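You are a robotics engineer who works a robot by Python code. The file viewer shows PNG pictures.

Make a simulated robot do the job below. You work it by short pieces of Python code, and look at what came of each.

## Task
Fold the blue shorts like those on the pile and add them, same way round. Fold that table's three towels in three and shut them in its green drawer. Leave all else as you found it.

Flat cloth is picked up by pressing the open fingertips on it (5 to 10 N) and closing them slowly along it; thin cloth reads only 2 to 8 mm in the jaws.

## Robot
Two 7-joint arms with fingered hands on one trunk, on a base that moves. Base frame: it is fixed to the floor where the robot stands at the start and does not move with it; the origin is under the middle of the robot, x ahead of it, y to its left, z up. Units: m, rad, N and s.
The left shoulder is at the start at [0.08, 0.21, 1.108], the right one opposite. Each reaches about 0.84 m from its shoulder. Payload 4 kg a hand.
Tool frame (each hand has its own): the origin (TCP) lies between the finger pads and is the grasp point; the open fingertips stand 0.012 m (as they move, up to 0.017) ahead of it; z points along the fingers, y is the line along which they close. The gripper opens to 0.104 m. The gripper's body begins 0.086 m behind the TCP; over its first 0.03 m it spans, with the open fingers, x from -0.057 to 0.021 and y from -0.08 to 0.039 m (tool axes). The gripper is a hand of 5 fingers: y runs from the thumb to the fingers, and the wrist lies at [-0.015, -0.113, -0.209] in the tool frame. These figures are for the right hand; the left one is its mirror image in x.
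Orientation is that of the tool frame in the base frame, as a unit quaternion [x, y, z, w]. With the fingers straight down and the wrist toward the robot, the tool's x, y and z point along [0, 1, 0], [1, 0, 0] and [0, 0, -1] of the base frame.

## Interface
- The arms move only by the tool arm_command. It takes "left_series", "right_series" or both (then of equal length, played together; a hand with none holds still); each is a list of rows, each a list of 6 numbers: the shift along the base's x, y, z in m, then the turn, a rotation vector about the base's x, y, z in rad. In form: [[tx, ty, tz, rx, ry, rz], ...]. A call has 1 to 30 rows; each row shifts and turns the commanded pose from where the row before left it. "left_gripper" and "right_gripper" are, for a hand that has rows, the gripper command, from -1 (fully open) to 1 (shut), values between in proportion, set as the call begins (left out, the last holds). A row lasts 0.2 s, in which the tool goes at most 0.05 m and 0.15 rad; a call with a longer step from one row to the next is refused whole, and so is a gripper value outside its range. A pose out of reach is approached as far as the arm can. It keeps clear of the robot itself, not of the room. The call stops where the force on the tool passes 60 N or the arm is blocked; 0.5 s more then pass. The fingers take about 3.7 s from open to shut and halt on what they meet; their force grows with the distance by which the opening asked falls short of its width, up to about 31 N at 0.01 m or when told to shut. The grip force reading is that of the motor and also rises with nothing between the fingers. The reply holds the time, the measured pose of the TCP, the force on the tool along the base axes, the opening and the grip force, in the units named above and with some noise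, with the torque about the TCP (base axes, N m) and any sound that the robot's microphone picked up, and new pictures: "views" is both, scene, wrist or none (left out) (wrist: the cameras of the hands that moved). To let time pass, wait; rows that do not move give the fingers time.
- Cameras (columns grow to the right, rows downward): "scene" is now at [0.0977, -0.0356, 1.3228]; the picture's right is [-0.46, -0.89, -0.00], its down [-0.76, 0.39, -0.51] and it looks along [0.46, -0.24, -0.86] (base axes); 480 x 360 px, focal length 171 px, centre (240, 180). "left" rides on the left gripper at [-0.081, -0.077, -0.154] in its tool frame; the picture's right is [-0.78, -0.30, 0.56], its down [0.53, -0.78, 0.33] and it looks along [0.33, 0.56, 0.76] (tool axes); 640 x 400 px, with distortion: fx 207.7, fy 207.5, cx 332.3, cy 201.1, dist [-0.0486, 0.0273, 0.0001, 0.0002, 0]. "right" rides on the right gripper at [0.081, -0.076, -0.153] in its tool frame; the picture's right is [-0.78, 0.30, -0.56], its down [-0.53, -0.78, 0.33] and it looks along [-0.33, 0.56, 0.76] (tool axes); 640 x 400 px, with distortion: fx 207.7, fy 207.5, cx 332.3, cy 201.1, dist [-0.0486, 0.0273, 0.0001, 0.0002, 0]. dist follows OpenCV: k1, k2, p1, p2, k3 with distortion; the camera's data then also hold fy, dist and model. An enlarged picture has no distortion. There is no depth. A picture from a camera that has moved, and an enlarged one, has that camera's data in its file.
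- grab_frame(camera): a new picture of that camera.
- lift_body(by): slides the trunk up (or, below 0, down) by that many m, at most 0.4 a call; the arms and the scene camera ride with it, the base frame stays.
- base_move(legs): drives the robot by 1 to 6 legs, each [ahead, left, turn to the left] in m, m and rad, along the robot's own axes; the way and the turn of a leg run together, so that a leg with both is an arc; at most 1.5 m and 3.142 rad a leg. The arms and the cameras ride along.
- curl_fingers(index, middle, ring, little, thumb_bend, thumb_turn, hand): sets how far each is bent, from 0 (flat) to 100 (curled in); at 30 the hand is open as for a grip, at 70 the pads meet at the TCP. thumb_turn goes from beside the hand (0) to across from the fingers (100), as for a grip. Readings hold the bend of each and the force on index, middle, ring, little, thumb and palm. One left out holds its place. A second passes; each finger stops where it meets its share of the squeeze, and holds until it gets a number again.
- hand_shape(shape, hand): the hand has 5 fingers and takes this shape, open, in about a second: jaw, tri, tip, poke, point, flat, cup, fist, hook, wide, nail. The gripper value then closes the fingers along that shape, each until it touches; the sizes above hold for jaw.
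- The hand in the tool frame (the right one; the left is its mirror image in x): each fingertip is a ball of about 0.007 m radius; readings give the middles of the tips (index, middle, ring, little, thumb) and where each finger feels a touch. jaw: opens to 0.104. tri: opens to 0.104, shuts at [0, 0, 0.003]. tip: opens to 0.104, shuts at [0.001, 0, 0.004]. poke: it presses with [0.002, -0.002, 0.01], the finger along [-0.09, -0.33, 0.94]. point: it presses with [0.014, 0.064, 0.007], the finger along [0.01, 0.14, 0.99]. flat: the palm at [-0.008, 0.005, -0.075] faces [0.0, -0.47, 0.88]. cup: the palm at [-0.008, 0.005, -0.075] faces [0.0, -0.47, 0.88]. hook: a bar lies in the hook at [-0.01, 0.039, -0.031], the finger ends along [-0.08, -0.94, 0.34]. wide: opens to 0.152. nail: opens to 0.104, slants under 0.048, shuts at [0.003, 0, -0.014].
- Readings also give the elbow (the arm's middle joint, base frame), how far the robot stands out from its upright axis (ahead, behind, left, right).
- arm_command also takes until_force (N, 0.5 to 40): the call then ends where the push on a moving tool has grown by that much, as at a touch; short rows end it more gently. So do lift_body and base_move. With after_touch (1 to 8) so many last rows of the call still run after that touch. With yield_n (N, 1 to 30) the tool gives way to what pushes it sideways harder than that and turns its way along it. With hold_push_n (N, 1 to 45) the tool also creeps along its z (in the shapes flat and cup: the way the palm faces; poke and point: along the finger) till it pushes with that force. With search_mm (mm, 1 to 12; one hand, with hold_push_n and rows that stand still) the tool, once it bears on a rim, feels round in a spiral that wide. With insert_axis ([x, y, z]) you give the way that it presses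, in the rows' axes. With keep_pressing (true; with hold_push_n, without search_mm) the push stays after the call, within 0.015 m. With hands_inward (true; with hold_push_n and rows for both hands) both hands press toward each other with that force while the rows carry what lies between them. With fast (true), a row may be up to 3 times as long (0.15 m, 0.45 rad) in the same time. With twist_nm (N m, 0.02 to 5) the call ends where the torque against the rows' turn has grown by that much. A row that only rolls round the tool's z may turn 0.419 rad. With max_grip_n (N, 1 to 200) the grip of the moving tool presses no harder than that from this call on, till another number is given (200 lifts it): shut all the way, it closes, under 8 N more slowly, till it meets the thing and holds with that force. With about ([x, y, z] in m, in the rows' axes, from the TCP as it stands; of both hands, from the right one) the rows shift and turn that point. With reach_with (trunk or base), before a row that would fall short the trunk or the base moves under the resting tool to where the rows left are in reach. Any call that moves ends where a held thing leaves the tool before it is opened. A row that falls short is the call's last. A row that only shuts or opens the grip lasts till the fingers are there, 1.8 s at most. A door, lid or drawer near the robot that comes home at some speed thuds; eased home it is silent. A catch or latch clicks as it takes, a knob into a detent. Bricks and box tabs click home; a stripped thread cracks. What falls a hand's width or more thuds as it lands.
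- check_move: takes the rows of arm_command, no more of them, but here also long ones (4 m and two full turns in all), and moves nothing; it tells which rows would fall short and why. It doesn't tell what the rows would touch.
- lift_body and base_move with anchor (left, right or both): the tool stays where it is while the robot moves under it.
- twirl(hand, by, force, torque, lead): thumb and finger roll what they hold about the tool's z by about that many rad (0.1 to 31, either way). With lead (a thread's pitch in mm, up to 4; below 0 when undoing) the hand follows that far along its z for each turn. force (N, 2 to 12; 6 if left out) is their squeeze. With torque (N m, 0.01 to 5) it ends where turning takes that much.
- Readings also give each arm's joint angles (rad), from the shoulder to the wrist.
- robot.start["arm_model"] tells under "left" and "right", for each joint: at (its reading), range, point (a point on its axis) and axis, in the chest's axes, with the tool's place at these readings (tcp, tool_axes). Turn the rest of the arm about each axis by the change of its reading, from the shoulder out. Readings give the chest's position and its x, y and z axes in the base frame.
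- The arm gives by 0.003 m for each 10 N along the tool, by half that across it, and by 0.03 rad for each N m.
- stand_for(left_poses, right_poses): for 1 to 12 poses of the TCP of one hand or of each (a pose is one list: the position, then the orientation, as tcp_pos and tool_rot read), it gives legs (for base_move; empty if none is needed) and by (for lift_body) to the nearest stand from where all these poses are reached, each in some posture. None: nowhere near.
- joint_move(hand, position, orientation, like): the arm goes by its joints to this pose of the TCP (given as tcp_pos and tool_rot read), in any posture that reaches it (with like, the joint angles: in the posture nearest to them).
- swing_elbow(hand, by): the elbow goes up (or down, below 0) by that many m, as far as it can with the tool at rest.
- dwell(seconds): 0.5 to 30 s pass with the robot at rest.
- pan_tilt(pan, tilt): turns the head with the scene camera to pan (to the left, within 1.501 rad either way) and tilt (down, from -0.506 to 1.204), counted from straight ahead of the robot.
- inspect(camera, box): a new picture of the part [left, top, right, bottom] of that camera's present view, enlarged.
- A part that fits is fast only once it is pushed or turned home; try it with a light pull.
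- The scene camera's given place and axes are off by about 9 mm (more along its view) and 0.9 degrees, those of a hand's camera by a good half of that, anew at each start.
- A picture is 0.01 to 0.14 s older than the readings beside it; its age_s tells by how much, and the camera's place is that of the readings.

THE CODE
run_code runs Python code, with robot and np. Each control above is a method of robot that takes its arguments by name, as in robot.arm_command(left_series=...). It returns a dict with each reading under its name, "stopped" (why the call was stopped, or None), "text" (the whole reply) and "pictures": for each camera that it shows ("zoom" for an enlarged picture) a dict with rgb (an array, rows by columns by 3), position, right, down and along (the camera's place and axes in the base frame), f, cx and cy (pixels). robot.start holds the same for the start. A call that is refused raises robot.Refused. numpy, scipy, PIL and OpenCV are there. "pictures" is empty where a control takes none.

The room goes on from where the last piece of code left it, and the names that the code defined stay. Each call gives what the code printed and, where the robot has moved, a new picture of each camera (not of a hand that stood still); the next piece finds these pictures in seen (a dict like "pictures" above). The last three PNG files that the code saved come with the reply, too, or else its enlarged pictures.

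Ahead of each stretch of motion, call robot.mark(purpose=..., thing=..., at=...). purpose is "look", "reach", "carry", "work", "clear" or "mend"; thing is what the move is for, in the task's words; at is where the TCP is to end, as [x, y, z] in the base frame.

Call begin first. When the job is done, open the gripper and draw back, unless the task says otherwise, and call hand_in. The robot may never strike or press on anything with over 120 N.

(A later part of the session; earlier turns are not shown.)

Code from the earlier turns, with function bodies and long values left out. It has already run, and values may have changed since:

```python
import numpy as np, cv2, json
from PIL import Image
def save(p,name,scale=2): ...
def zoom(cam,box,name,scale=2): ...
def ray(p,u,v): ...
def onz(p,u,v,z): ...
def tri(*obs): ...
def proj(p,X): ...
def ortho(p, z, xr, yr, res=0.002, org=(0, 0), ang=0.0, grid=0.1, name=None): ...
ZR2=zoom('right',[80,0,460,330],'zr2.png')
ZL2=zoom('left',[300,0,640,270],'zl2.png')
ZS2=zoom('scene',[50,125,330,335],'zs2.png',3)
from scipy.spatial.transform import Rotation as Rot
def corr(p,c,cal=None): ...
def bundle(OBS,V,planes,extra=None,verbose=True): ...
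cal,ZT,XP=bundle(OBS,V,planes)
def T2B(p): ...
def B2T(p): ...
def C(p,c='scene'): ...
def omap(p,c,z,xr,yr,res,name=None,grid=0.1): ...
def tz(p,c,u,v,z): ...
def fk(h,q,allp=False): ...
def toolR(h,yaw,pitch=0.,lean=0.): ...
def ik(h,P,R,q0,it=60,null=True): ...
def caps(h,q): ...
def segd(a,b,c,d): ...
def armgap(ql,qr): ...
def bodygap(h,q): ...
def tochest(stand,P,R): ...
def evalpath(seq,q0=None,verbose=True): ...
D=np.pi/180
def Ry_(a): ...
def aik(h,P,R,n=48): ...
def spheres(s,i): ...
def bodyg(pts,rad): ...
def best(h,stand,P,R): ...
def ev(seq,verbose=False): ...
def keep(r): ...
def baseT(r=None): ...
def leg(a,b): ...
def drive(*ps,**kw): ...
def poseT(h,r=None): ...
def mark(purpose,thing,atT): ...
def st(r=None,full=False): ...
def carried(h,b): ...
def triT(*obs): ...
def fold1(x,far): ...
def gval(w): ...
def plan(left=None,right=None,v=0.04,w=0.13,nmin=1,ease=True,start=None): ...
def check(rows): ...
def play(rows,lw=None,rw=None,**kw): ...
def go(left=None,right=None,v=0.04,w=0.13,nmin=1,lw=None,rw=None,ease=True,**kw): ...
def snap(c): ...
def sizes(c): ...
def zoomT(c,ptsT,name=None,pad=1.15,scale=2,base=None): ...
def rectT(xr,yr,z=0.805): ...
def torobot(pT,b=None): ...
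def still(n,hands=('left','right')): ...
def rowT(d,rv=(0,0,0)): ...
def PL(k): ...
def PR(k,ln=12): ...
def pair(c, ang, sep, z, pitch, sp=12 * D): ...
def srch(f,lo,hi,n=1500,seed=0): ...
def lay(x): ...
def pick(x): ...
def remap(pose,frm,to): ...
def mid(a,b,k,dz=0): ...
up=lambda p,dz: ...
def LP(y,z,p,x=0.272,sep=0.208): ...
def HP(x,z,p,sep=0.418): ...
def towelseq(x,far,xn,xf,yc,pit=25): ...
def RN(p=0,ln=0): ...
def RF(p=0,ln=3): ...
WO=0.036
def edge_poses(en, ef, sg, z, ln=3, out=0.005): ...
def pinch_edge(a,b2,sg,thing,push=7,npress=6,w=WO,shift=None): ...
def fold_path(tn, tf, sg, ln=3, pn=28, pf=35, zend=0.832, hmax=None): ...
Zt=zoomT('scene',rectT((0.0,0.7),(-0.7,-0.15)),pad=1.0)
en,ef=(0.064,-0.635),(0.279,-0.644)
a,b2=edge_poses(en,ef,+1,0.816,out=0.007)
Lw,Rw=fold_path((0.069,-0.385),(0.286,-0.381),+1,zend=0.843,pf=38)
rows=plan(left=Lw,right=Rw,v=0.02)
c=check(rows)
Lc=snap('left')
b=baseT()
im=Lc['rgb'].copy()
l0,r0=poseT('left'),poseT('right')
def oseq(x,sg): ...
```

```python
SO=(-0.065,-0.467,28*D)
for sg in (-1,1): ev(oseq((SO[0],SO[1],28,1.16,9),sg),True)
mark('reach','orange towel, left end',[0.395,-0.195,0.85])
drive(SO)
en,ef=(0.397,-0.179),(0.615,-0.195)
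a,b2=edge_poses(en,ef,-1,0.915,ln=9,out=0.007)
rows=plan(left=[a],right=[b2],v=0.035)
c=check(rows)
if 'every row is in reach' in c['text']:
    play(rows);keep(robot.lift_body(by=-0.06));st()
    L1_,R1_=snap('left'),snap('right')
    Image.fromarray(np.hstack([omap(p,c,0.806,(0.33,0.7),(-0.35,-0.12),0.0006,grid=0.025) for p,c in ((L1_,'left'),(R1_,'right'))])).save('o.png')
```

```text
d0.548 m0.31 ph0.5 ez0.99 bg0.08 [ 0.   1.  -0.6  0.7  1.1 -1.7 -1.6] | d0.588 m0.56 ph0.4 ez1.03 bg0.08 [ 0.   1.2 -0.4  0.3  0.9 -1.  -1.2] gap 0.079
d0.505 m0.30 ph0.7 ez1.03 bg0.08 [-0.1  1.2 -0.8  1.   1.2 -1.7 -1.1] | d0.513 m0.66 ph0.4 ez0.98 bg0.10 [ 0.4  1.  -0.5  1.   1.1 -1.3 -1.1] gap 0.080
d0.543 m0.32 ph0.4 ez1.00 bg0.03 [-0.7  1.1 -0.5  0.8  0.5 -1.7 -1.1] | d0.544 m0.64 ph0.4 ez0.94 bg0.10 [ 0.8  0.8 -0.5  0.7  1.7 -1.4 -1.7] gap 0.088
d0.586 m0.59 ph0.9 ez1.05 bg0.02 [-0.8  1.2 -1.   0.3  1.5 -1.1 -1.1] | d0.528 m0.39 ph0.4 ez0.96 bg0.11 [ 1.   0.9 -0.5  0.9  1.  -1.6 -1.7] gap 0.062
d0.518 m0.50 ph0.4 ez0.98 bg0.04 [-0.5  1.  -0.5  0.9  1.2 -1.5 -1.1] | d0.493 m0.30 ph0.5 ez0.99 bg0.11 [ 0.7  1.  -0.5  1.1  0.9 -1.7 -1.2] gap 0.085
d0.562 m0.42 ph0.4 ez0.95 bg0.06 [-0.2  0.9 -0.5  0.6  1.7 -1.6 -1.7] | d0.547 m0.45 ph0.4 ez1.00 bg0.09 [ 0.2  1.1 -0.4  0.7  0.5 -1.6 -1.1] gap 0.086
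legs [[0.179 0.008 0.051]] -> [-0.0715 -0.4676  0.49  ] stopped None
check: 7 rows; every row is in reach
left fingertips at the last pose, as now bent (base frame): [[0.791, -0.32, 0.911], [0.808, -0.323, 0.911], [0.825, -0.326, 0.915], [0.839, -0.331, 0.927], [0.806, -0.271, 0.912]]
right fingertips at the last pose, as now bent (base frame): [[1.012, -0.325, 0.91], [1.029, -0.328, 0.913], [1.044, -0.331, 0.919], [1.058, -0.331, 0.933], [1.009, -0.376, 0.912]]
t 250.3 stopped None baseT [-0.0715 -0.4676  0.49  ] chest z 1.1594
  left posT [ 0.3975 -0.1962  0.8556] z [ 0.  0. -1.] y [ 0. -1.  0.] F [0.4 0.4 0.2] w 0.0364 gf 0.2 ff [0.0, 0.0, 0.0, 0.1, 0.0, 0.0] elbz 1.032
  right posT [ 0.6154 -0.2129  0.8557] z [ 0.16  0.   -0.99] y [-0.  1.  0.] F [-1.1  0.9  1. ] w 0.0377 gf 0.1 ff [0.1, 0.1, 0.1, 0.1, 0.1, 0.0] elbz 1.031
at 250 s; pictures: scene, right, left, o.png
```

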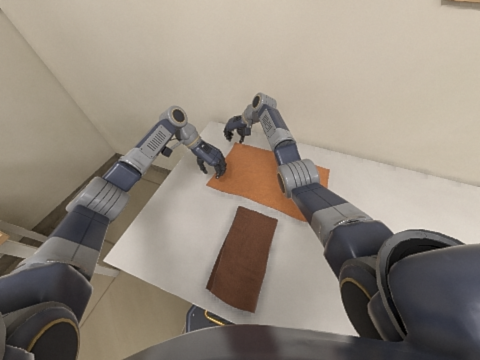

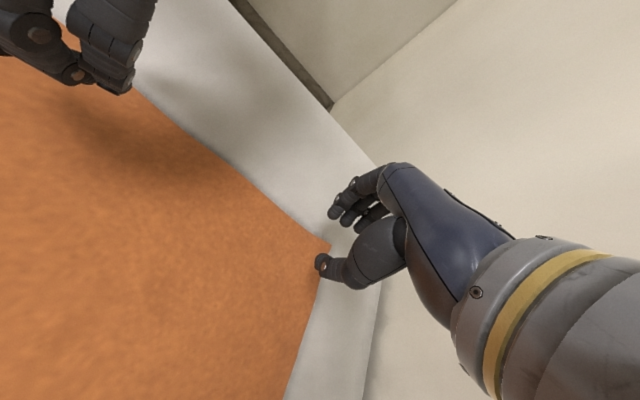

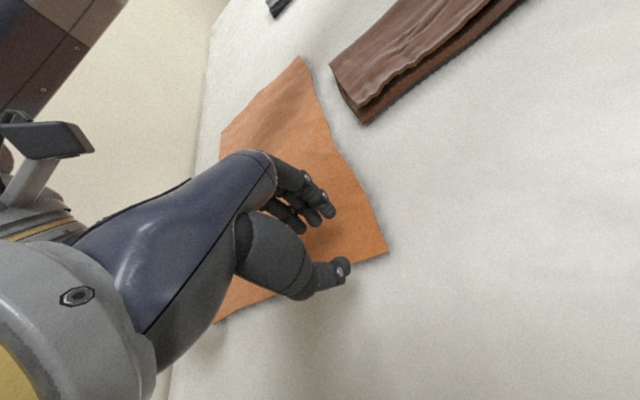

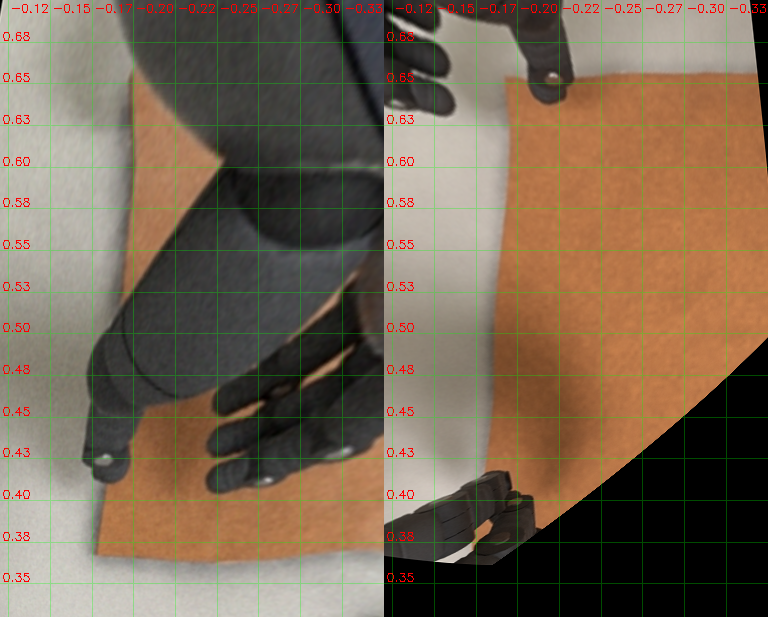

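```python
en,ef=(0.397,-0.181),(0.617,-0.196)
a,b2=edge_poses(en,ef,-1,0.817,ln=9,out=0.007)
c=check(plan(left=[up(a,-0.005)],right=[up(b2,-0.005)]))
if 'every row is in reach' in c['text']:
    pinch_edge(a,b2,-1,'orange towel, left end');st()
    Lw,Rw=fold_path((0.392,-0.421),(0.612,-0.436),-1,ln=9,pn=25,pf=38,zend=0.836)
    rows=plan(left=Lw,right=Rw,v=0.02)
    c=check(rows)
```

```text
check: 2 rows; every row is in reach
left fingertips at the last pose, as now bent (base frame): [[0.79, -0.323, 0.808], [0.807, -0.326, 0.808], [0.823, -0.329, 0.812], [0.838, -0.334, 0.824], [0.805, -0.273, 0.809]]
right fingertips at the last pose, as now bent (base frame): [[1.014, -0.327, 0.806], [1.03, -0.329, 0.809], [1.045, -0.332, 0.815], [1.059, -0.333, 0.83], [1.01, -0.378, 0.808]]
pressed [(np.float64(0.8137), 8.8), (np.float64(0.8142), 7.7)]
t 255.2 stopped None baseT [-0.0715 -0.4676  0.49  ] chest z 1.1595
  left posT [ 0.3973 -0.216   0.8147] z [ 0.  0. -1.] y [ 0. -1. -0.] F [3.7 2.3 5.8] w 0.0 gf 30.8 ff [0.1, 0.0, 0.0, 0.0, 0.1, 0.0] elbz 1.013
  right posT [ 0.6171 -0.2293  0.8149] z [ 0.16  0.01 -0.99] y [-0.    1.    0.01] F [1.1 2.  7.5] w 0.0 gf 31.1 ff [0.1, 0.1, 0.0, 0.1, 0.1, 0.0] elbz 1.015
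  >> ["left joints allow a turn about the tool's z of: [0.698, -3.316]", "right joints allow a turn about the tool's z of: [2.094, -0.175]"]
check: 16 rows; every row is in reach
left fingertips at the last pose, as now bent (base frame): [[0.75, -0.516, 0.828], [0.763, -0.519, 0.828], [0.784, -0.521, 0.831], [0.798, -0.53, 0.843], [0.758, -0.503, 0.834]]
right fingertips at the last pose, as now bent (base frame): [[0.968, -0.561, 0.831], [0.983, -0.566, 0.831], [0.998, -0.579, 0.834], [1.008, -0.588, 0.846], [0.971, -0.576, 0.822]]
at 255 s; pictures: scene, right, left
```

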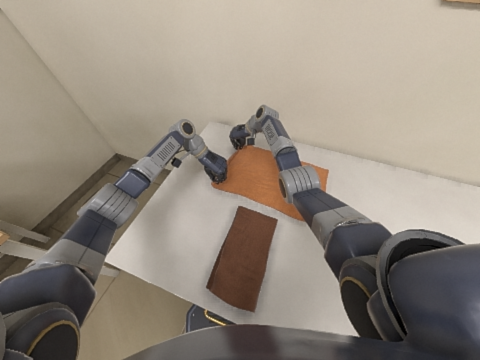

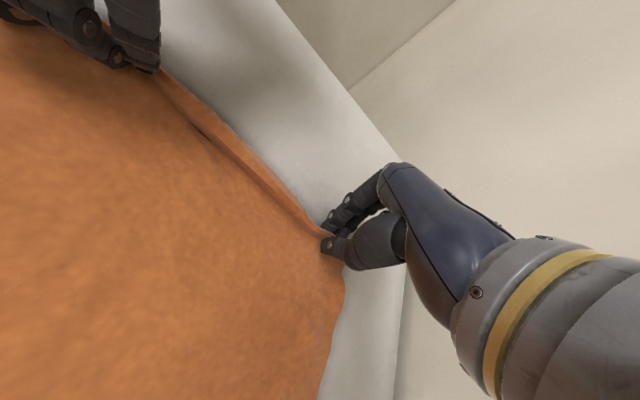

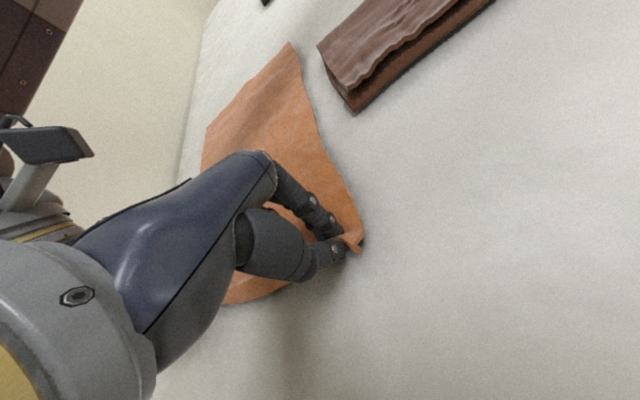

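```python
mark('work','orange towel, fold the left third in',Lw[-1][0])
play(rows)
mark('clear','orange towel',Lw[-1][0])
r=keep(robot.arm_command(**still(5),left_gripper=gval(WO),right_gripper=gval(WO)));st()
```

```text
t 261.8 stopped None baseT [-0.0715 -0.4676  0.49  ] chest z 1.1591
  left posT [ 0.3916 -0.4213  0.8323] z [-0.01  0.42 -0.91] y [-0.   -0.91 -0.42] F [1.3 2.2 2.1] w 0.0364 gf 0.1 ff [0.0, 0.0, 0.0, 0.0, 0.0, 0.0] elbz 1.055
  right posT [ 0.6126 -0.4376  0.8311] z [ 0.15  0.6  -0.78] y [0.   0.79 0.61] F [-0.4  1.3 -0.2] w 0.0364 gf 0.1 ff [0.0, 0.1, 0.0, 0.0, 0.0, 0.0] elbz 0.928
  >> ["left joints allow a turn about the tool's z of: [0.524, -1.92]", "right joints allow a turn about the tool's z of: [4.363, -0.698]"]
at 262 s; pictures: scene, right, left
```

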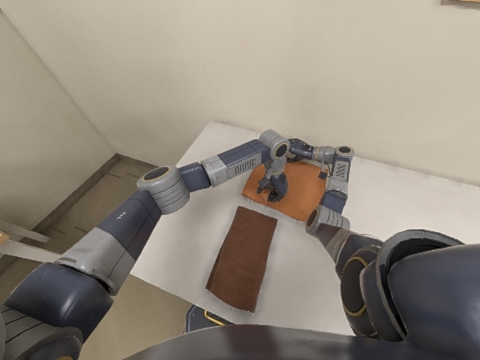

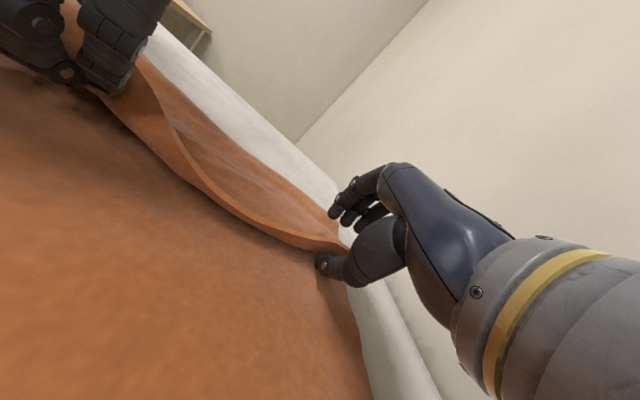

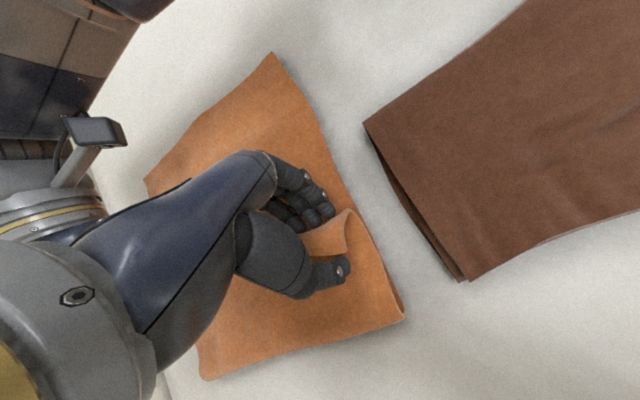

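```python
en,ef=(0.387,-0.639),(0.60,-0.655)
a,b2=edge_poses(en,ef,+1,0.855,ln=9,out=0.007)
l0,r0=poseT('left'),poseT('right')
mark('work','orange towel, brush the edge flat',[0.39,-0.5,0.829])
Lp=[([0.39,-0.412,0.836],RN(10)),([0.388,-0.413,0.829],RN(0)),([0.388,-0.46,0.828],RN(0)),([0.388,-0.505,0.829],RN(0))]
Rp=[(r0[0]+[0,-0.01,0.009],RF(37,9)),(r0[0]+[0,-0.03,0.017],RF(33,9)),(r0[0]+[0,-0.06,0.03],RF(25,9)),(r0[0]+[0,-0.10,0.04],RF(15,9))]
rows=plan(left=Lp,right=Rp,v=0.013)
c=check(rows)
if 'every row is in reach' in c['text']:
    play(rows)
    rows=plan(left=[([0.388,-0.55,0.855],RN(0)),a],right=[(b2[0]+[0,0.05,0.015],RF(7,9)),b2],v=0.028);c=check(rows)
    if 'every row is in reach' in c['text']:
        mark('reach','orange towel, right end',a[0])
        play(rows);st()
        L1_,R1_=snap('left'),snap('right');z=zoomT('scene',rectT((0.33,0.68),(-0.68,-0.3)),None,pad=1.0,scale=1.6)
        Image.fromarray(np.hstack([omap(p,c,zz,(0.32,0.69),(-0.68,-0.30),0.0008,grid=0.05) for p,c,zz in ((z,'scene',0.812),(L1_,'left',0.807),(R1_,'right',0.807))])).save('o.png')
```

```text
check: 12 rows; every row is in reach
left fingertips at the last pose, as now bent (base frame): [[0.728, -0.621, 0.826], [0.745, -0.624, 0.826], [0.761, -0.627, 0.83], [0.775, -0.632, 0.842], [0.743, -0.572, 0.826]]
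right fingertips at the last pose, as now bent (base frame): [[0.953, -0.643, 0.873], [0.969, -0.647, 0.876], [0.984, -0.651, 0.882], [0.997, -0.656, 0.896], [0.95, -0.693, 0.862]]
Traceback (most recent call last):
  File "code80", line 12, in <module>
    rows=plan(left=[([0.388,-0.55,0.855],RN(0)),a],right=[(b2[0]+[0,0.05,0.015],RF(7,9)),b2],v=0.028);c=check(rows)
  File "code20", line 11, in plan
    dt=[max(1e-3,*[max(np.linalg.norm(x[i+1][0]-x[i][0])/v,Rot.from_matrix(x[i+1][1]@x[i][1].T).magnitude()/w) for x in W.values()]) for i in range(m-1)]
                                      ~~~~~~~~~^~~~~~~~
ValueError: operands could not be broadcast together with shapes (6,) (3,)
at 265 s; pictures: scene, right, left
```

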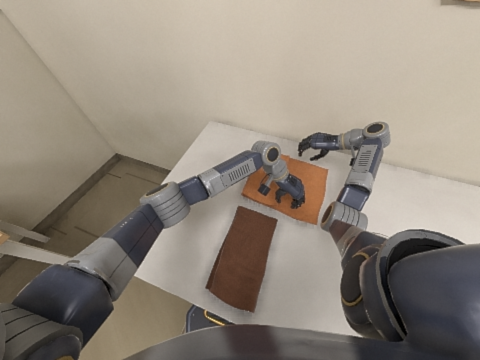

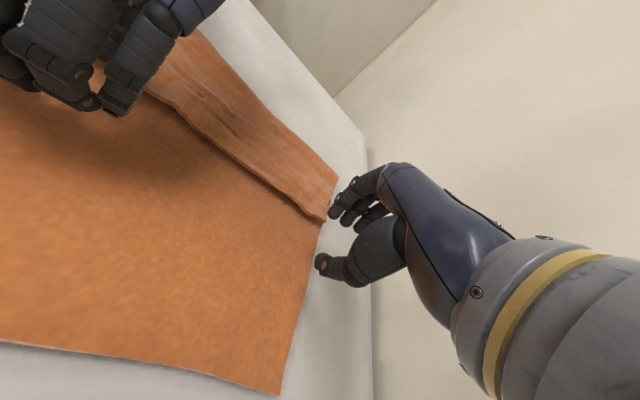

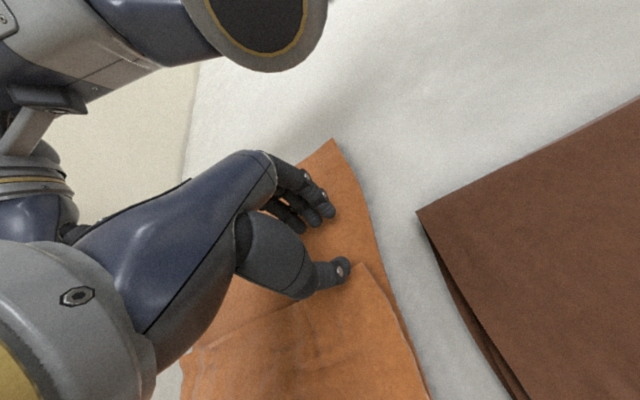

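```python
rows=plan(left=[([0.388,-0.55,0.852],RN(0)),a],right=[(np.array(b2[0])+[0,0.05,0.012],RF(7,9)),b2],v=0.028);c=check(rows)
if 'every row is in reach' in c['text']:
    mark('reach','orange towel, right end',a[0])
    play(rows);st()
    L1_,R1_=snap('left'),snap('right');z=zoomT('scene',rectT((0.33,0.68),(-0.68,-0.3)),None,pad=1.0,scale=1.6)
    Image.fromarray(np.hstack([omap(p,c,zz,(0.32,0.69),(-0.68,-0.30),0.0008,grid=0.05) for p,c,zz in ((z,'scene',0.812),(L1_,'left',0.807),(R1_,'right',0.807))])).save('o.png')
    check(plan(left=[up(a,-0.043)],right=[up(b2,-0.043)]))
```

```text
check: 6 rows; every row is in reach
left fingertips at the last pose, as now bent (base frame): [[0.707, -0.736, 0.852], [0.724, -0.739, 0.852], [0.74, -0.741, 0.856], [0.754, -0.746, 0.868], [0.722, -0.686, 0.853]]
right fingertips at the last pose, as now bent (base frame): [[0.923, -0.739, 0.85], [0.939, -0.742, 0.853], [0.954, -0.745, 0.859], [0.968, -0.745, 0.873], [0.92, -0.789, 0.852]]
t 266.7 stopped None baseT [-0.0715 -0.4676  0.49  ] chest z 1.1583
  left posT [ 0.3872 -0.6212  0.8557] z [-0. -0. -1.] y [ 0. -1.  0.] F [1.3 3.1 0.4] w 0.0364 gf 0.0 ff [0.0, 0.1, 0.0, 0.1, 0.0, 0.1] elbz 1.054
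  right posT [ 0.5994 -0.6369  0.8547] z [ 0.15  0.   -0.99] y [-0.  1.  0.] F [0.5 2.2 1. ] w 0.0364 gf 0.0 ff [0.1, 0.0, 0.0, 0.0, 0.1, 0.1] elbz 0.952
  >> ["left joints allow a turn about the tool's z of: [0.175, -1.396]", "right joints allow a turn about the tool's z of: [1.396, -1.571]"]
check: 2 rows; every row is in reach
left fingertips at the last pose, as now bent (base frame): [[0.707, -0.735, 0.808], [0.724, -0.738, 0.808], [0.739, -0.741, 0.812], [0.754, -0.746, 0.824], [0.722, -0.686, 0.809]]
right fingertips at the last pose, as now bent (base frame): [[0.923, -0.739, 0.807], [0.94, -0.742, 0.811], [0.955, -0.745, 0.816], [0.969, -0.745, 0.831], [0.92, -0.79, 0.809]]
at 267 s; pictures: scene, right, left, o.png
```

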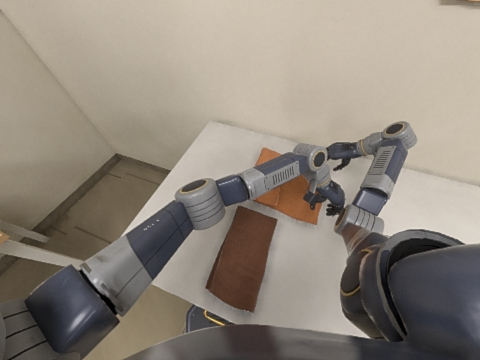

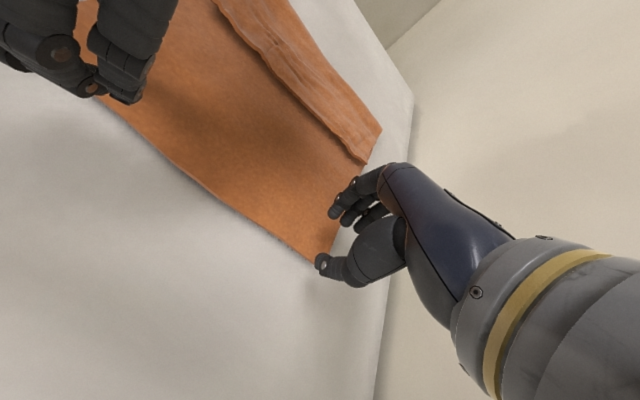

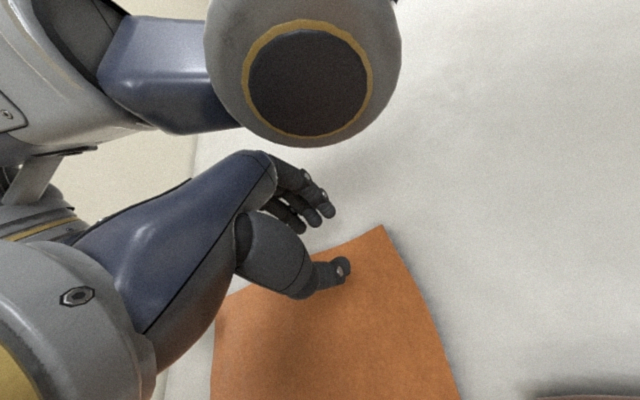

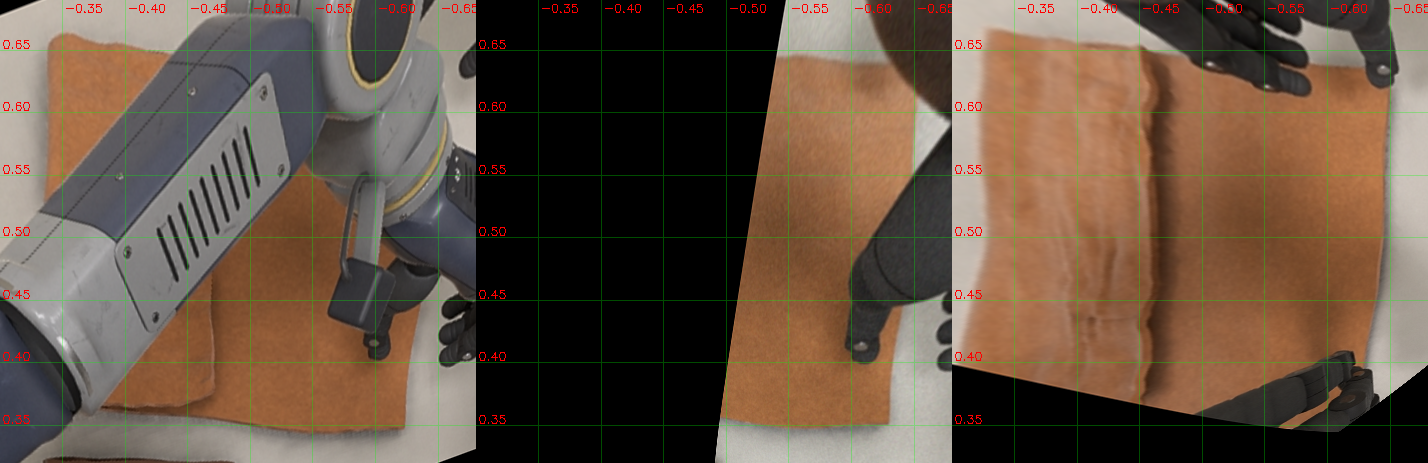

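```python
en,ef=(0.381,-0.630),(0.60,-0.649)
a,b2=edge_poses(en,ef,+1,0.817,ln=9,out=0.007)
pinch_edge(a,b2,+1,'orange towel, right end');st()
Lw,Rw=fold_path((0.396,-0.374),(0.616,-0.381),+1,ln=9,zend=0.843,pn=27,pf=38)
rows=plan(left=Lw,right=Rw,v=0.02)
c=check(rows)
if 'every row is in reach' in c['text']:
    mark('work','orange towel, fold the right third over',Lw[-1][0])
    play(rows)
    mark('clear','orange towel',Lw[-1][0])
    r=keep(robot.arm_command(**still(5),left_gripper=gval(WO),right_gripper=gval(WO)));st()
    z=zoomT('scene',rectT((0.33,0.68),(-0.55,-0.28)),'c.png',pad=1.0,scale=1.6)
```

```text
pressed [(np.float64(0.8129), 7.6), (np.float64(0.8141), 8.2)]
t 271.4 stopped None baseT [-0.0715 -0.4676  0.49  ] chest z 1.1599
  left posT [ 0.3812 -0.5959  0.8134] z [ 0. -0. -1.] y [ 0. -1.  0.] F [ 2.4 -1.7  6.7] w 0.0 gf 31.2 ff [0.1, 0.1, 0.0, 0.0, 0.0, 0.0] elbz 1.029
  right posT [ 0.6008 -0.6142  0.8151] z [ 0.16  0.   -0.99] y [-0.  1.  0.] F [-1.3 -1.9  8. ] w 0.0 gf 31.1 ff [0.1, 0.0, 0.1, 0.0, 0.0, 0.0] elbz 0.939
  >> ["left joints allow a turn about the tool's z of: [0.349, -1.396]", "right joints allow a turn about the tool's z of: [1.745, -1.571]"]
check: 18 rows; every row is in reach
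left fingertips at the last pose, as now bent (base frame): [[0.762, -0.476, 0.838], [0.776, -0.479, 0.837], [0.796, -0.476, 0.838], [0.811, -0.471, 0.849], [0.77, -0.464, 0.83]]
right fingertips at the last pose, as now bent (base frame): [[0.979, -0.513, 0.832], [0.998, -0.517, 0.837], [1.011, -0.52, 0.843], [1.026, -0.513, 0.855], [0.983, -0.525, 0.841]]
t 277.7 stopped None baseT [-0.0715 -0.4676  0.49  ] chest z 1.1588
  left posT [ 0.3951 -0.3723  0.8384] z [-0.   -0.61 -0.79] y [ 0.   -0.79  0.61] F [-0.  -0.9  0. ] w 0.0364 gf 0.0 ff [0.0, 0.0, 0.1, 0.1, 0.0, 0.1] elbz 0.961
  right posT [ 0.6159 -0.3807  0.8393] z [ 0.15 -0.45 -0.88] y [-0.    0.89 -0.45] F [1.3 1.6 1.4] w 0.0359 gf 0.0 ff [0.0, 0.0, 0.0, 0.0, 0.0, 0.0] elbz 1.004
  >> ["left joints allow a turn about the tool's z of: [0.349, -4.189]", "right joints allow a turn about the tool's z of: [2.443, -0.349]"]
at 278 s; pictures: scene, right, left, c.png
```

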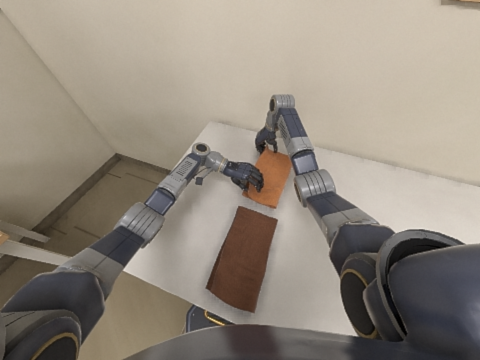

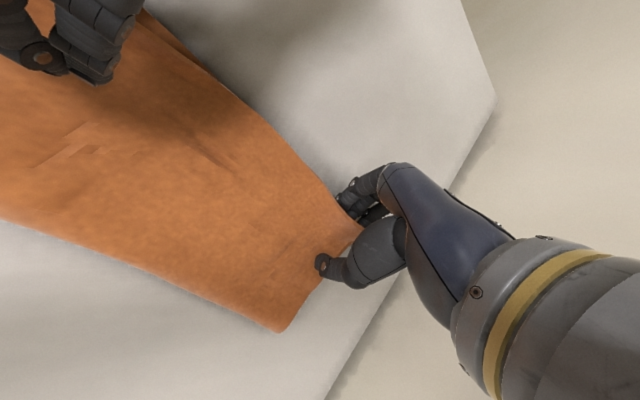

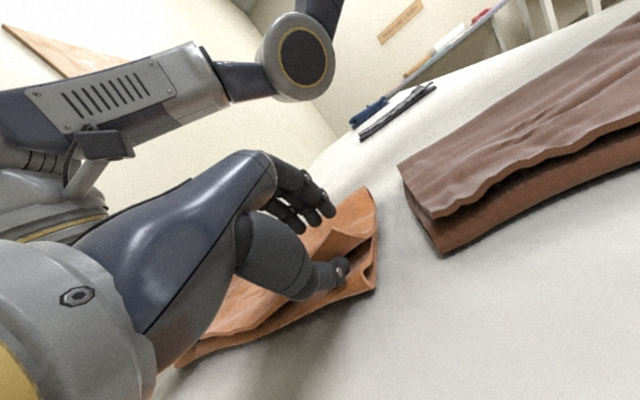

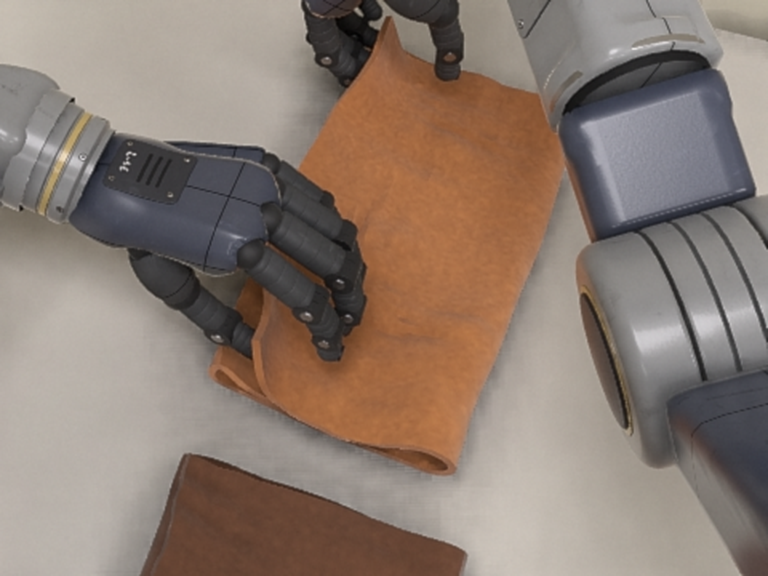

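```python
l0,r0=poseT('left'),poseT('right')
mark('clear','orange towel',[0.38,-0.28,0.93])
rows=plan(left=[(l0[0]+[0,0.012,0.008],RN(-37)),(l0[0]+[0,0.045,0.02],RN(-33)),(l0[0]+[-0.03,0.11,0.09],toolR('left',-65*D,20*D,0))],right=[(r0[0]+[0,0.012,0.008],RF(-26,9)),(r0[0]+[0,0.045,0.02],RF(-23,9)),(r0[0]+[-0.04,0.08,0.09],toolR('right',75*D,0,9*D))],v=0.022)
c=check(rows)
if 'every row is in reach' in c['text']: play(rows)
st()
z=zoomT('scene',rectT((0.0,0.68),(-0.55,-0.28)),'c.png',pad=1.0,scale=2)
omap(z,'scene',0.82,(-0.02,0.7),(-0.6,-0.22),0.001,'o.png',grid=0.05)
Lc_=(Lc,'left',1.5)
print('bend L',triT((ZR2,'right',2,618,588),(ZL2,'left',2,1195,463),(ZS2,'scene',3,836,799),Lc_+(812,522)))
print('bend R',triT((ZR2,'right',2,724,667),Lc_+(694,374)))
print('base R',triT((ZR2,'right',2,743,639),(Zt,'scene',1,0,0)) if False else '')
print('DBL',B2T(XP['DBL']),'right bottom corner',tz(ZR2,'right',826/2,742/2,0.588),tz(ZR2,'right',920/2,755/2,0.588))
```

```text
check: 8 rows; every row is in reach
left fingertips at the last pose, as now bent (base frame): [[0.759, -0.382, 0.933], [0.775, -0.377, 0.933], [0.792, -0.372, 0.937], [0.805, -0.366, 0.949], [0.752, -0.334, 0.917]]
right fingertips at the last pose, as now bent (base frame): [[0.965, -0.406, 0.924], [0.98, -0.413, 0.927], [0.994, -0.419, 0.933], [1.007, -0.422, 0.948], [0.948, -0.454, 0.926]]
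t 280.4 stopped None baseT [-0.0715 -0.4676  0.49  ] chest z 1.1589
  left posT [ 0.366  -0.2632  0.9287] z [ 0.15 -0.31 -0.94] y [ 0.4  -0.85  0.34] F [-0.4  1.6 -0.4] w 0.0364 gf 0.0 ff [0.0, 0.0, 0.0, 0.1, 0.0, 0.0] elbz 0.953
  right posT [ 0.5757 -0.3008  0.9295] z [ 0.15 -0.05 -0.99] y [ 0.26  0.97 -0.01] F [1.3 0.2 0.2] w 0.0359 gf 0.0 ff [0.1, 0.0, 0.0, 0.1, 0.0, 0.0] elbz 0.967
  >> ["left joints allow a turn about the tool's z of: [2.269, -2.269]", "right joints allow a turn about the tool's z of: [2.618, -1.047]"]
bend L (array([-0.0225, -0.3507,  0.682 ]), array([0.0047, 0.0037, 0.0043, 0.0034]))
bend R (array([-0.0225, -0.4834,  0.6794]), array([0.0002, 0.0002]))
base R 
DBL [ 0.0101 -0.1408  0.5881] right bottom corner [ 0.0089 -0.6898  0.588 ] [ 0.0739 -0.8441  0.588 ]
at 280 s; pictures: scene, right, left, c.png, o.png
```

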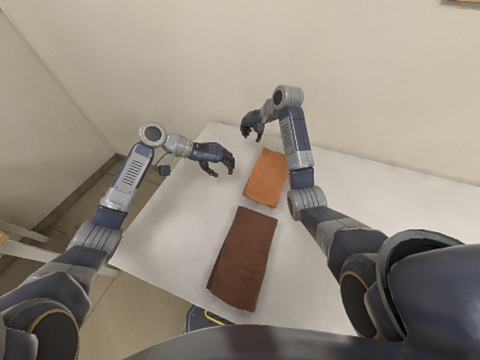

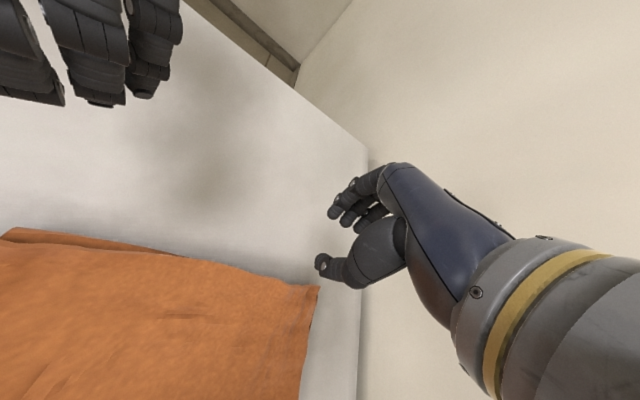

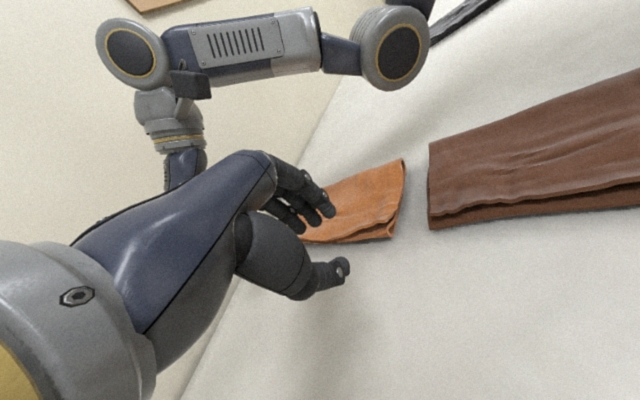

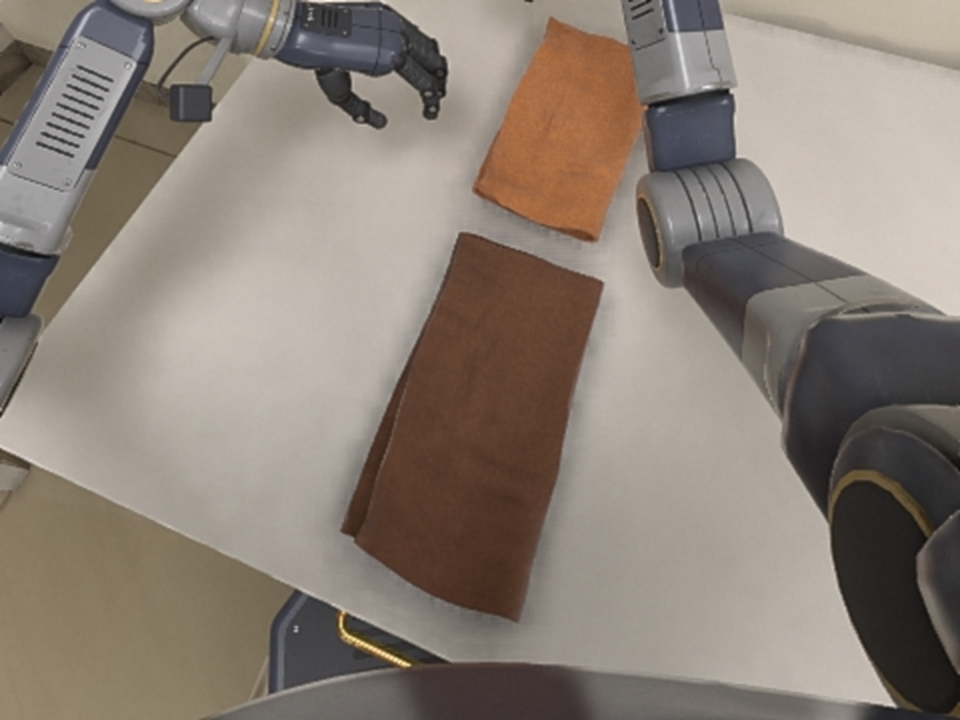

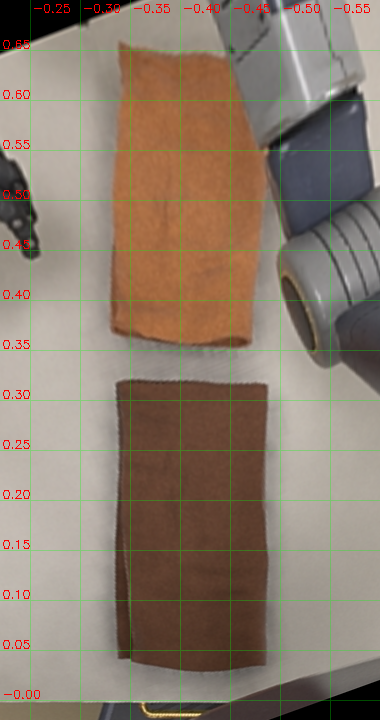

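```python
RH=toolR('left',0,45*D,0);HB_=np.array([-0.025,-0.417,0.68])
def pullseq(x):
    s=(x[0],x[1],x[2]*D,1.159)
    return [(s,([xx,-0.417,0.676],RH),None) for xx in (-0.02,-0.2,-0.42)]
x=srch(pullseq,[-0.45,-0.95,35],[-0.2,-0.82,75],600)
SS=(x[0],x[1],x[2]*D)
mark('reach','green drawer, handle',carried('left',SS))
drive((-0.2,-0.66,38*D),SS)
r=keep(robot.pan_tilt(pan=-0.1,tilt=1.0)) if False else None
st(full=True)
```

```text
best (np.float64(0.06978723404255319), array([-0.3025, -0.8634, 67.5269]))
d0.562 m0.35 ph0.7 ez0.89 bg0.07 [ 0.1  0.5 -1.   0.6  2.5 -0.8 -2.3] gap 1.000
d0.519 m0.38 ph1.0 ez0.90 bg0.10 [ 1.1  0.5 -1.7  0.9  2.5 -1.  -2.2] gap 1.000
d0.548 m0.36 ph0.9 ez0.90 bg0.10 [ 1.5  0.5 -1.3  0.7  2.  -1.6 -2.2] gap 1.000
legs [[-0.213 -0.091  0.173]
 [-0.226 -0.042  0.515]] -> [-0.2943 -0.8586  1.178 ] stopped None
t 284.2 stopped None baseT [-0.2943 -0.8586  1.178 ] chest z 1.1589
  left posT [-0.0927 -0.4301  0.9283] z [ 0.31 -0.15 -0.94] y [ 0.85 -0.41  0.34] F [-0.8  1.3  0.3] w 0.0364 gf 0.1 ff [0.1, 0.0, 0.0, 0.0, 0.0, 0.0] elbz 0.953
     q [0.38, 0.859, -0.838, 1.417, 1.504, -1.422, -0.956] bend [56.0, 56.0, 57.0, 56.0, 56.0, 100.0] tips [[-0.0059, 0.0247, 0.0045], [0.0108, 0.0251, 0.004], [0.0279, 0.025, -0.0011], [0.0417, 0.0269, -0.0123], [0.0002, -0.0253, 0.0028]]
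  right posT [ 0.0939 -0.3257  0.929 ] z [ 0.15  0.06 -0.99] y [-0.42  0.91 -0.01] F [-0.2  0.2  0.3] w 0.0359 gf 0.1 ff [0.1, 0.0, 0.0, 0.0, 0.0, 0.1] elbz 0.966
     q [0.145, 0.941, -0.197, 1.199, 0.506, -1.536, -0.714] bend [56.0, 56.0, 56.0, 56.0, 56.0, 100.0] tips [[0.0067, 0.0253, 0.0041], [-0.0113, 0.0255, 0.004], [-0.0263, 0.0252, 0.0011], [-0.0433, 0.0283, -0.012], [-0.0001, -0.026, 0.0033]]
at 284 s; pictures: scene, right, left
```

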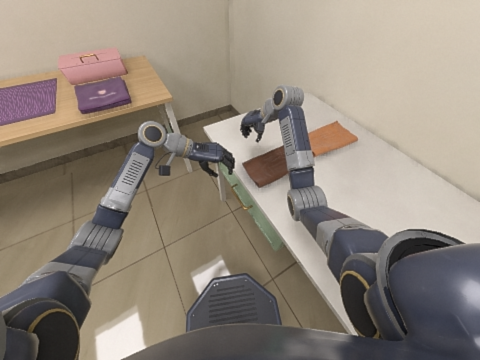

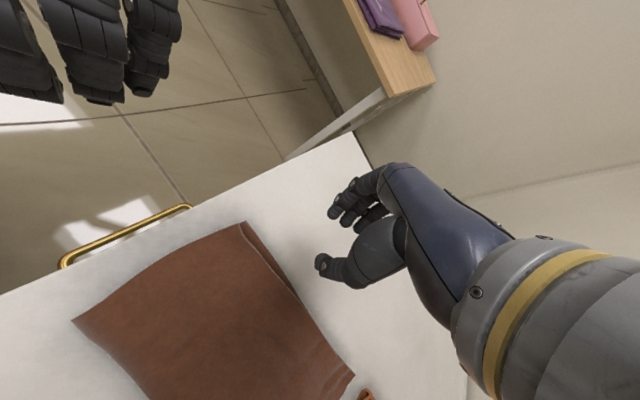

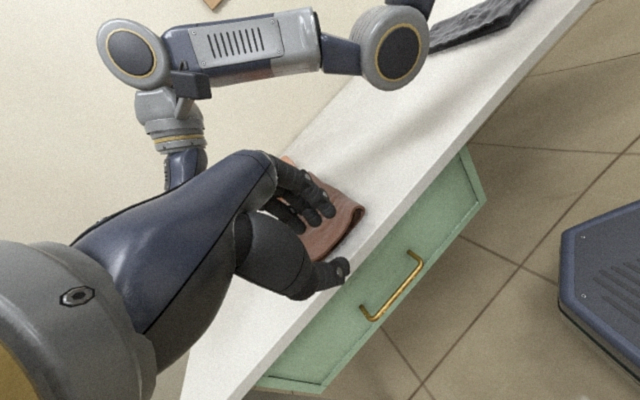

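```python
La,Ra=seen['left'],seen['right']
HPts=rectT((-0.04,0.02),(-0.5,-0.34),0.68)
Zh1=zoomT('left',HPts,'a.png',scale=1.2)
pre=([-0.065,-0.412,0.72],RH)
rows=plan(left=[([-0.11,-0.42,0.83],toolR('left',-12*D,33*D,0)),pre],v=0.035);c=check(rows)
if 'every row is in reach' in c['text']:
    mark('reach','green drawer, handle',pre[0])
    play(rows,lw=0.045);st()
    Zh2=zoomT('left',HPts,'b.png',scale=1.2)
    for Z_,n in ((Zh1,'a.png'),(Zh2,'b.png')):
        im=np.array(Image.open(n))
        for y in np.arange(-0.48,-0.35,0.02):
            u,v=proj(corr(Z_,'left'),T2B([-0.025,y,0.68]))[0]*1.2;cv2.circle(im,(int(u),int(v)),2,(255,0,0),-1)
        Image.fromarray(im).save(n)
```

```text
check: 8 rows; every row is in reach
left fingertips at the last pose, as now bent (base frame): [[0.327, -0.437, 0.735], [0.33, -0.421, 0.735], [0.33, -0.403, 0.738], [0.326, -0.388, 0.748], [0.292, -0.425, 0.699]]
t 286.3 stopped None baseT [-0.2943 -0.8586  1.178 ] chest z 1.1589
  left posT [-0.0651 -0.4119  0.7196] z [ 0.71  0.   -0.71] y [0.71 0.   0.71] F [-3.6  1.1 -0.5] w 0.0434 gf 0.0 ff [0.0, 0.0, 0.0, 0.1, 0.0, 0.0] elbz 0.869
  right posT [ 0.0939 -0.3258  0.9294] z [ 0.15  0.06 -0.99] y [-0.42  0.91 -0.01] F [-0.9  0.9  0.1] w 0.0359 gf 0.1 ff [0.0, 0.0, 0.0, 0.0, 0.1, 0.0] elbz 0.967
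  >> ["left joints allow a turn about the tool's z of: [1.92, -0.873]"]
at 286 s; pictures: scene, left, a.png, b.png
```

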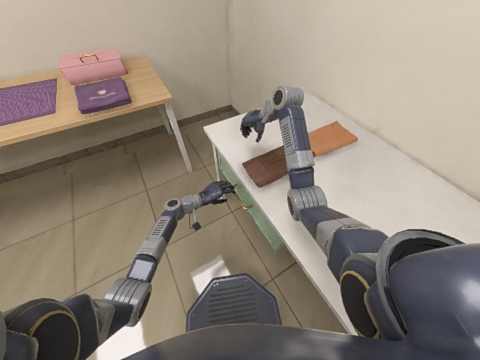

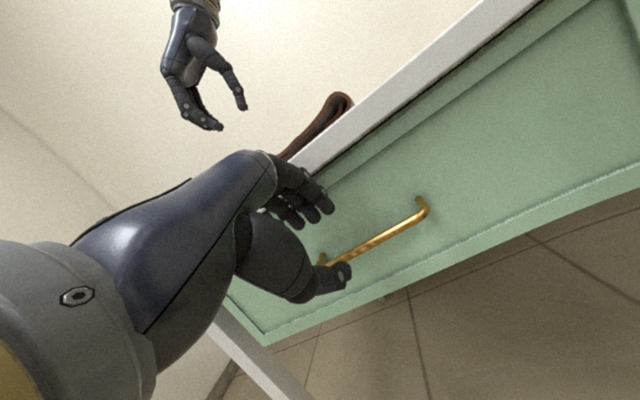

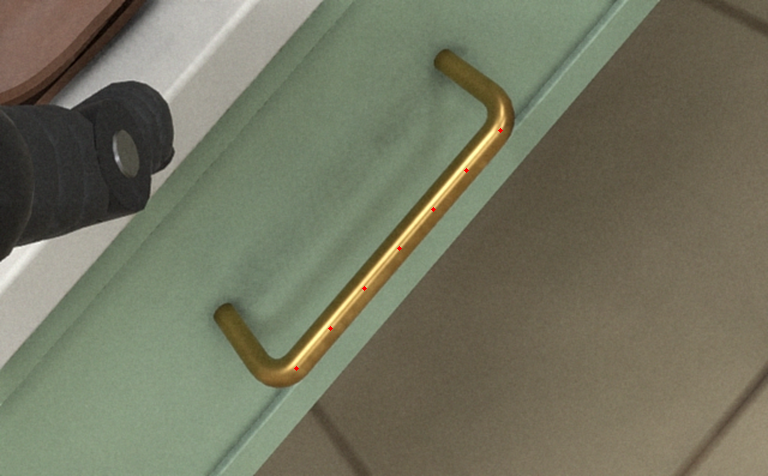

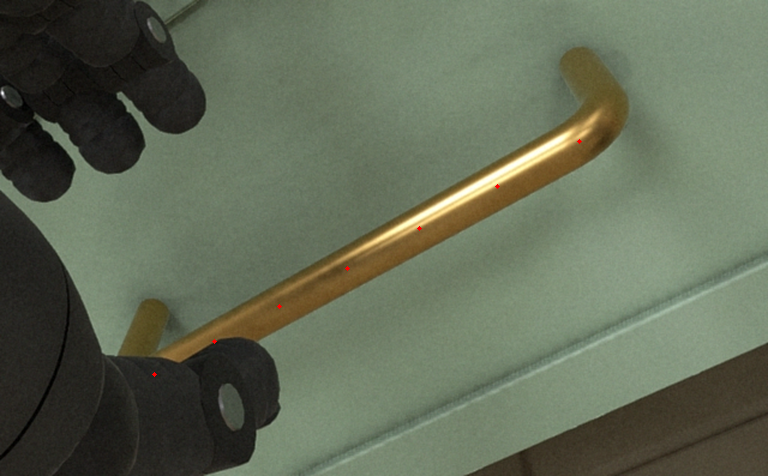

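```python
PH=np.array([-0.0195,-0.42,0.675])
mark('reach','green drawer, handle',PH)
r=go(left=[(PH,RH)],v=0.015);st()
r=keep(robot.arm_command(**still(9,('left',)),left_gripper=1));st(full=True)
mark('work','green drawer, pull it open',[-0.2,-0.42,0.675])
r=keep(robot.arm_command(left_series=[rowT((-0.005,0,0))]*5,until_force=30));st()
```

```text
t 287.9 stopped None baseT [-0.2944 -0.8586  1.18  ] chest z 1.1588
  left posT [-0.0223 -0.4195  0.6769] z [ 0.71  0.01 -0.7 ] y [0.7  0.   0.71] F [-10.9   0.3   2.2] w 0.0432 gf 0.0 ff [0.0, 7.7, 0.0, 0.1, 0.0, 0.0] elbz 0.879
  right posT [ 0.0925 -0.3258  0.9297] z [ 0.15  0.06 -0.99] y [-0.42  0.91 -0.  ] F [-0.2  1.   0.3] w 0.0359 gf 0.2 ff [0.1, 0.0, 0.0, 0.0, 0.0, 0.0] elbz 0.966
  >> ["left joints allow a turn about the tool's z of: [1.222, -2.094]"]
t 291.2 stopped None baseT [-0.2943 -0.8586  1.178 ] chest z 1.1587
  left posT [-0.0177 -0.4207  0.6734] z [ 0.7   0.01 -0.71] y [ 0.71 -0.01  0.7 ] F [ 1.7  1.4 -0.1] w 0.0 gf 30.8 ff [15.8, 4.1, 3.9, 10.5, 31.0, 0.0] elbz 0.88
     q [0.056, 0.436, -0.607, 0.654, 2.15, -0.86, -2.178] bend [71.0, 72.0, 71.0, 71.0, 68.0, 100.0] tips [[-0.005, 0.0021, 0.0024], [0.01, 0.0008, 0.0027], [0.0275, 0.0027, -0.0002], [0.0426, 0.0047, -0.011], [0.0006, -0.0084, 0.0018]]
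  right posT [ 0.0946 -0.3258  0.929 ] z [ 0.15  0.06 -0.99] y [-0.42  0.91 -0.  ] F [-0.3  0.6  1. ] w 0.0359 gf 0.1 ff [0.0, 0.0, 0.0, 0.0, 0.0, 0.0] elbz 0.966
     q [0.143, 0.941, -0.197, 1.201, 0.506, -1.538, -0.714] bend [56.0, 56.0, 56.0, 56.0, 56.0, 100.0] tips [[0.0067, 0.0253, 0.0041], [-0.0113, 0.0255, 0.004], [-0.0263, 0.0252, 0.0011], [-0.0433, 0.0283, -0.012], [-0.0001, -0.026, 0.0033]]
  >> ["left joints allow a turn about the tool's z of: [1.222, -2.094]"]
t 292.6 stopped None baseT [-0.2945 -0.8586  1.18  ] chest z 1.1587
  left posT [-0.0444 -0.4205  0.6729] z [ 0.7   0.01 -0.71] y [ 0.71 -0.01  0.7 ] F [ 1.3  2.6 -0.8] w 0.0 gf 31.0 ff [14.0, 3.0, 4.5, 9.5, 30.2, 0.0] elbz 0.874
  right posT [ 0.0938 -0.3256  0.929 ] z [ 0.15  0.06 -0.99] y [-0.42  0.91 -0.01] F [0.8 1.1 1. ] w 0.0359 gf 0.0 ff [0.0, 0.0, 0.0, 0.0, 0.1, 0.0] elbz 0.966
  >> ["left joints allow a turn about the tool's z of: [1.396, -0.873]"]
at 293 s; pictures: scene, left
```

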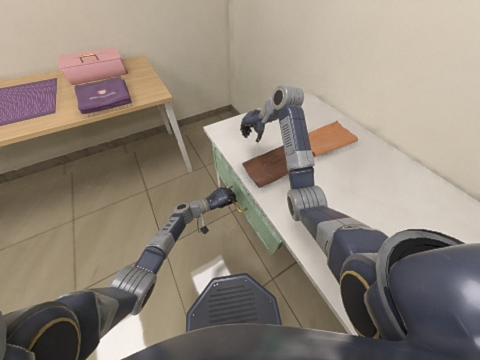

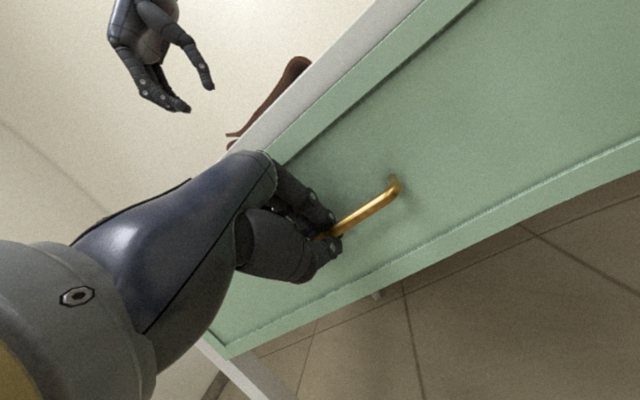

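```python
mark('work','green drawer, pull it open',[-0.22,-0.42,0.673])
r=keep(robot.arm_command(left_series=[rowT((-0.01,0,0))]+[rowT((-0.02,0,0))]*8+[rowT((-0.01,0,0))],yield_n=8));st()
z=zoomT('scene',rectT((-0.3,0.05),(-0.72,-0.1),0.78)+rectT((-0.3,0.05),(-0.72,-0.1),0.58),'c.png',pad=1.0,scale=2)
```

```text
t 295.0 stopped None baseT [-0.2943 -0.8586  1.178 ] chest z 1.1587
  left posT [-0.2236 -0.4207  0.6726] z [ 0.71  0.01 -0.7 ] y [ 0.7  -0.01  0.71] F [ 0.9  2.  -3.7] w 0.0 gf 30.7 ff [15.1, 5.0, 2.4, 7.1, 31.4, 0.1] elbz 0.86
  right posT [ 0.0937 -0.3255  0.9292] z [ 0.15  0.06 -0.99] y [-0.42  0.91 -0.01] F [0.8 1.2 1. ] w 0.0359 gf 0.1 ff [0.1, 0.1, 0.1, 0.0, 0.0, 0.0] elbz 0.966
  >> ["left joints allow a turn about the tool's z of: [1.571, -2.967]"]
at 295 s; pictures: scene, left, c.png
```

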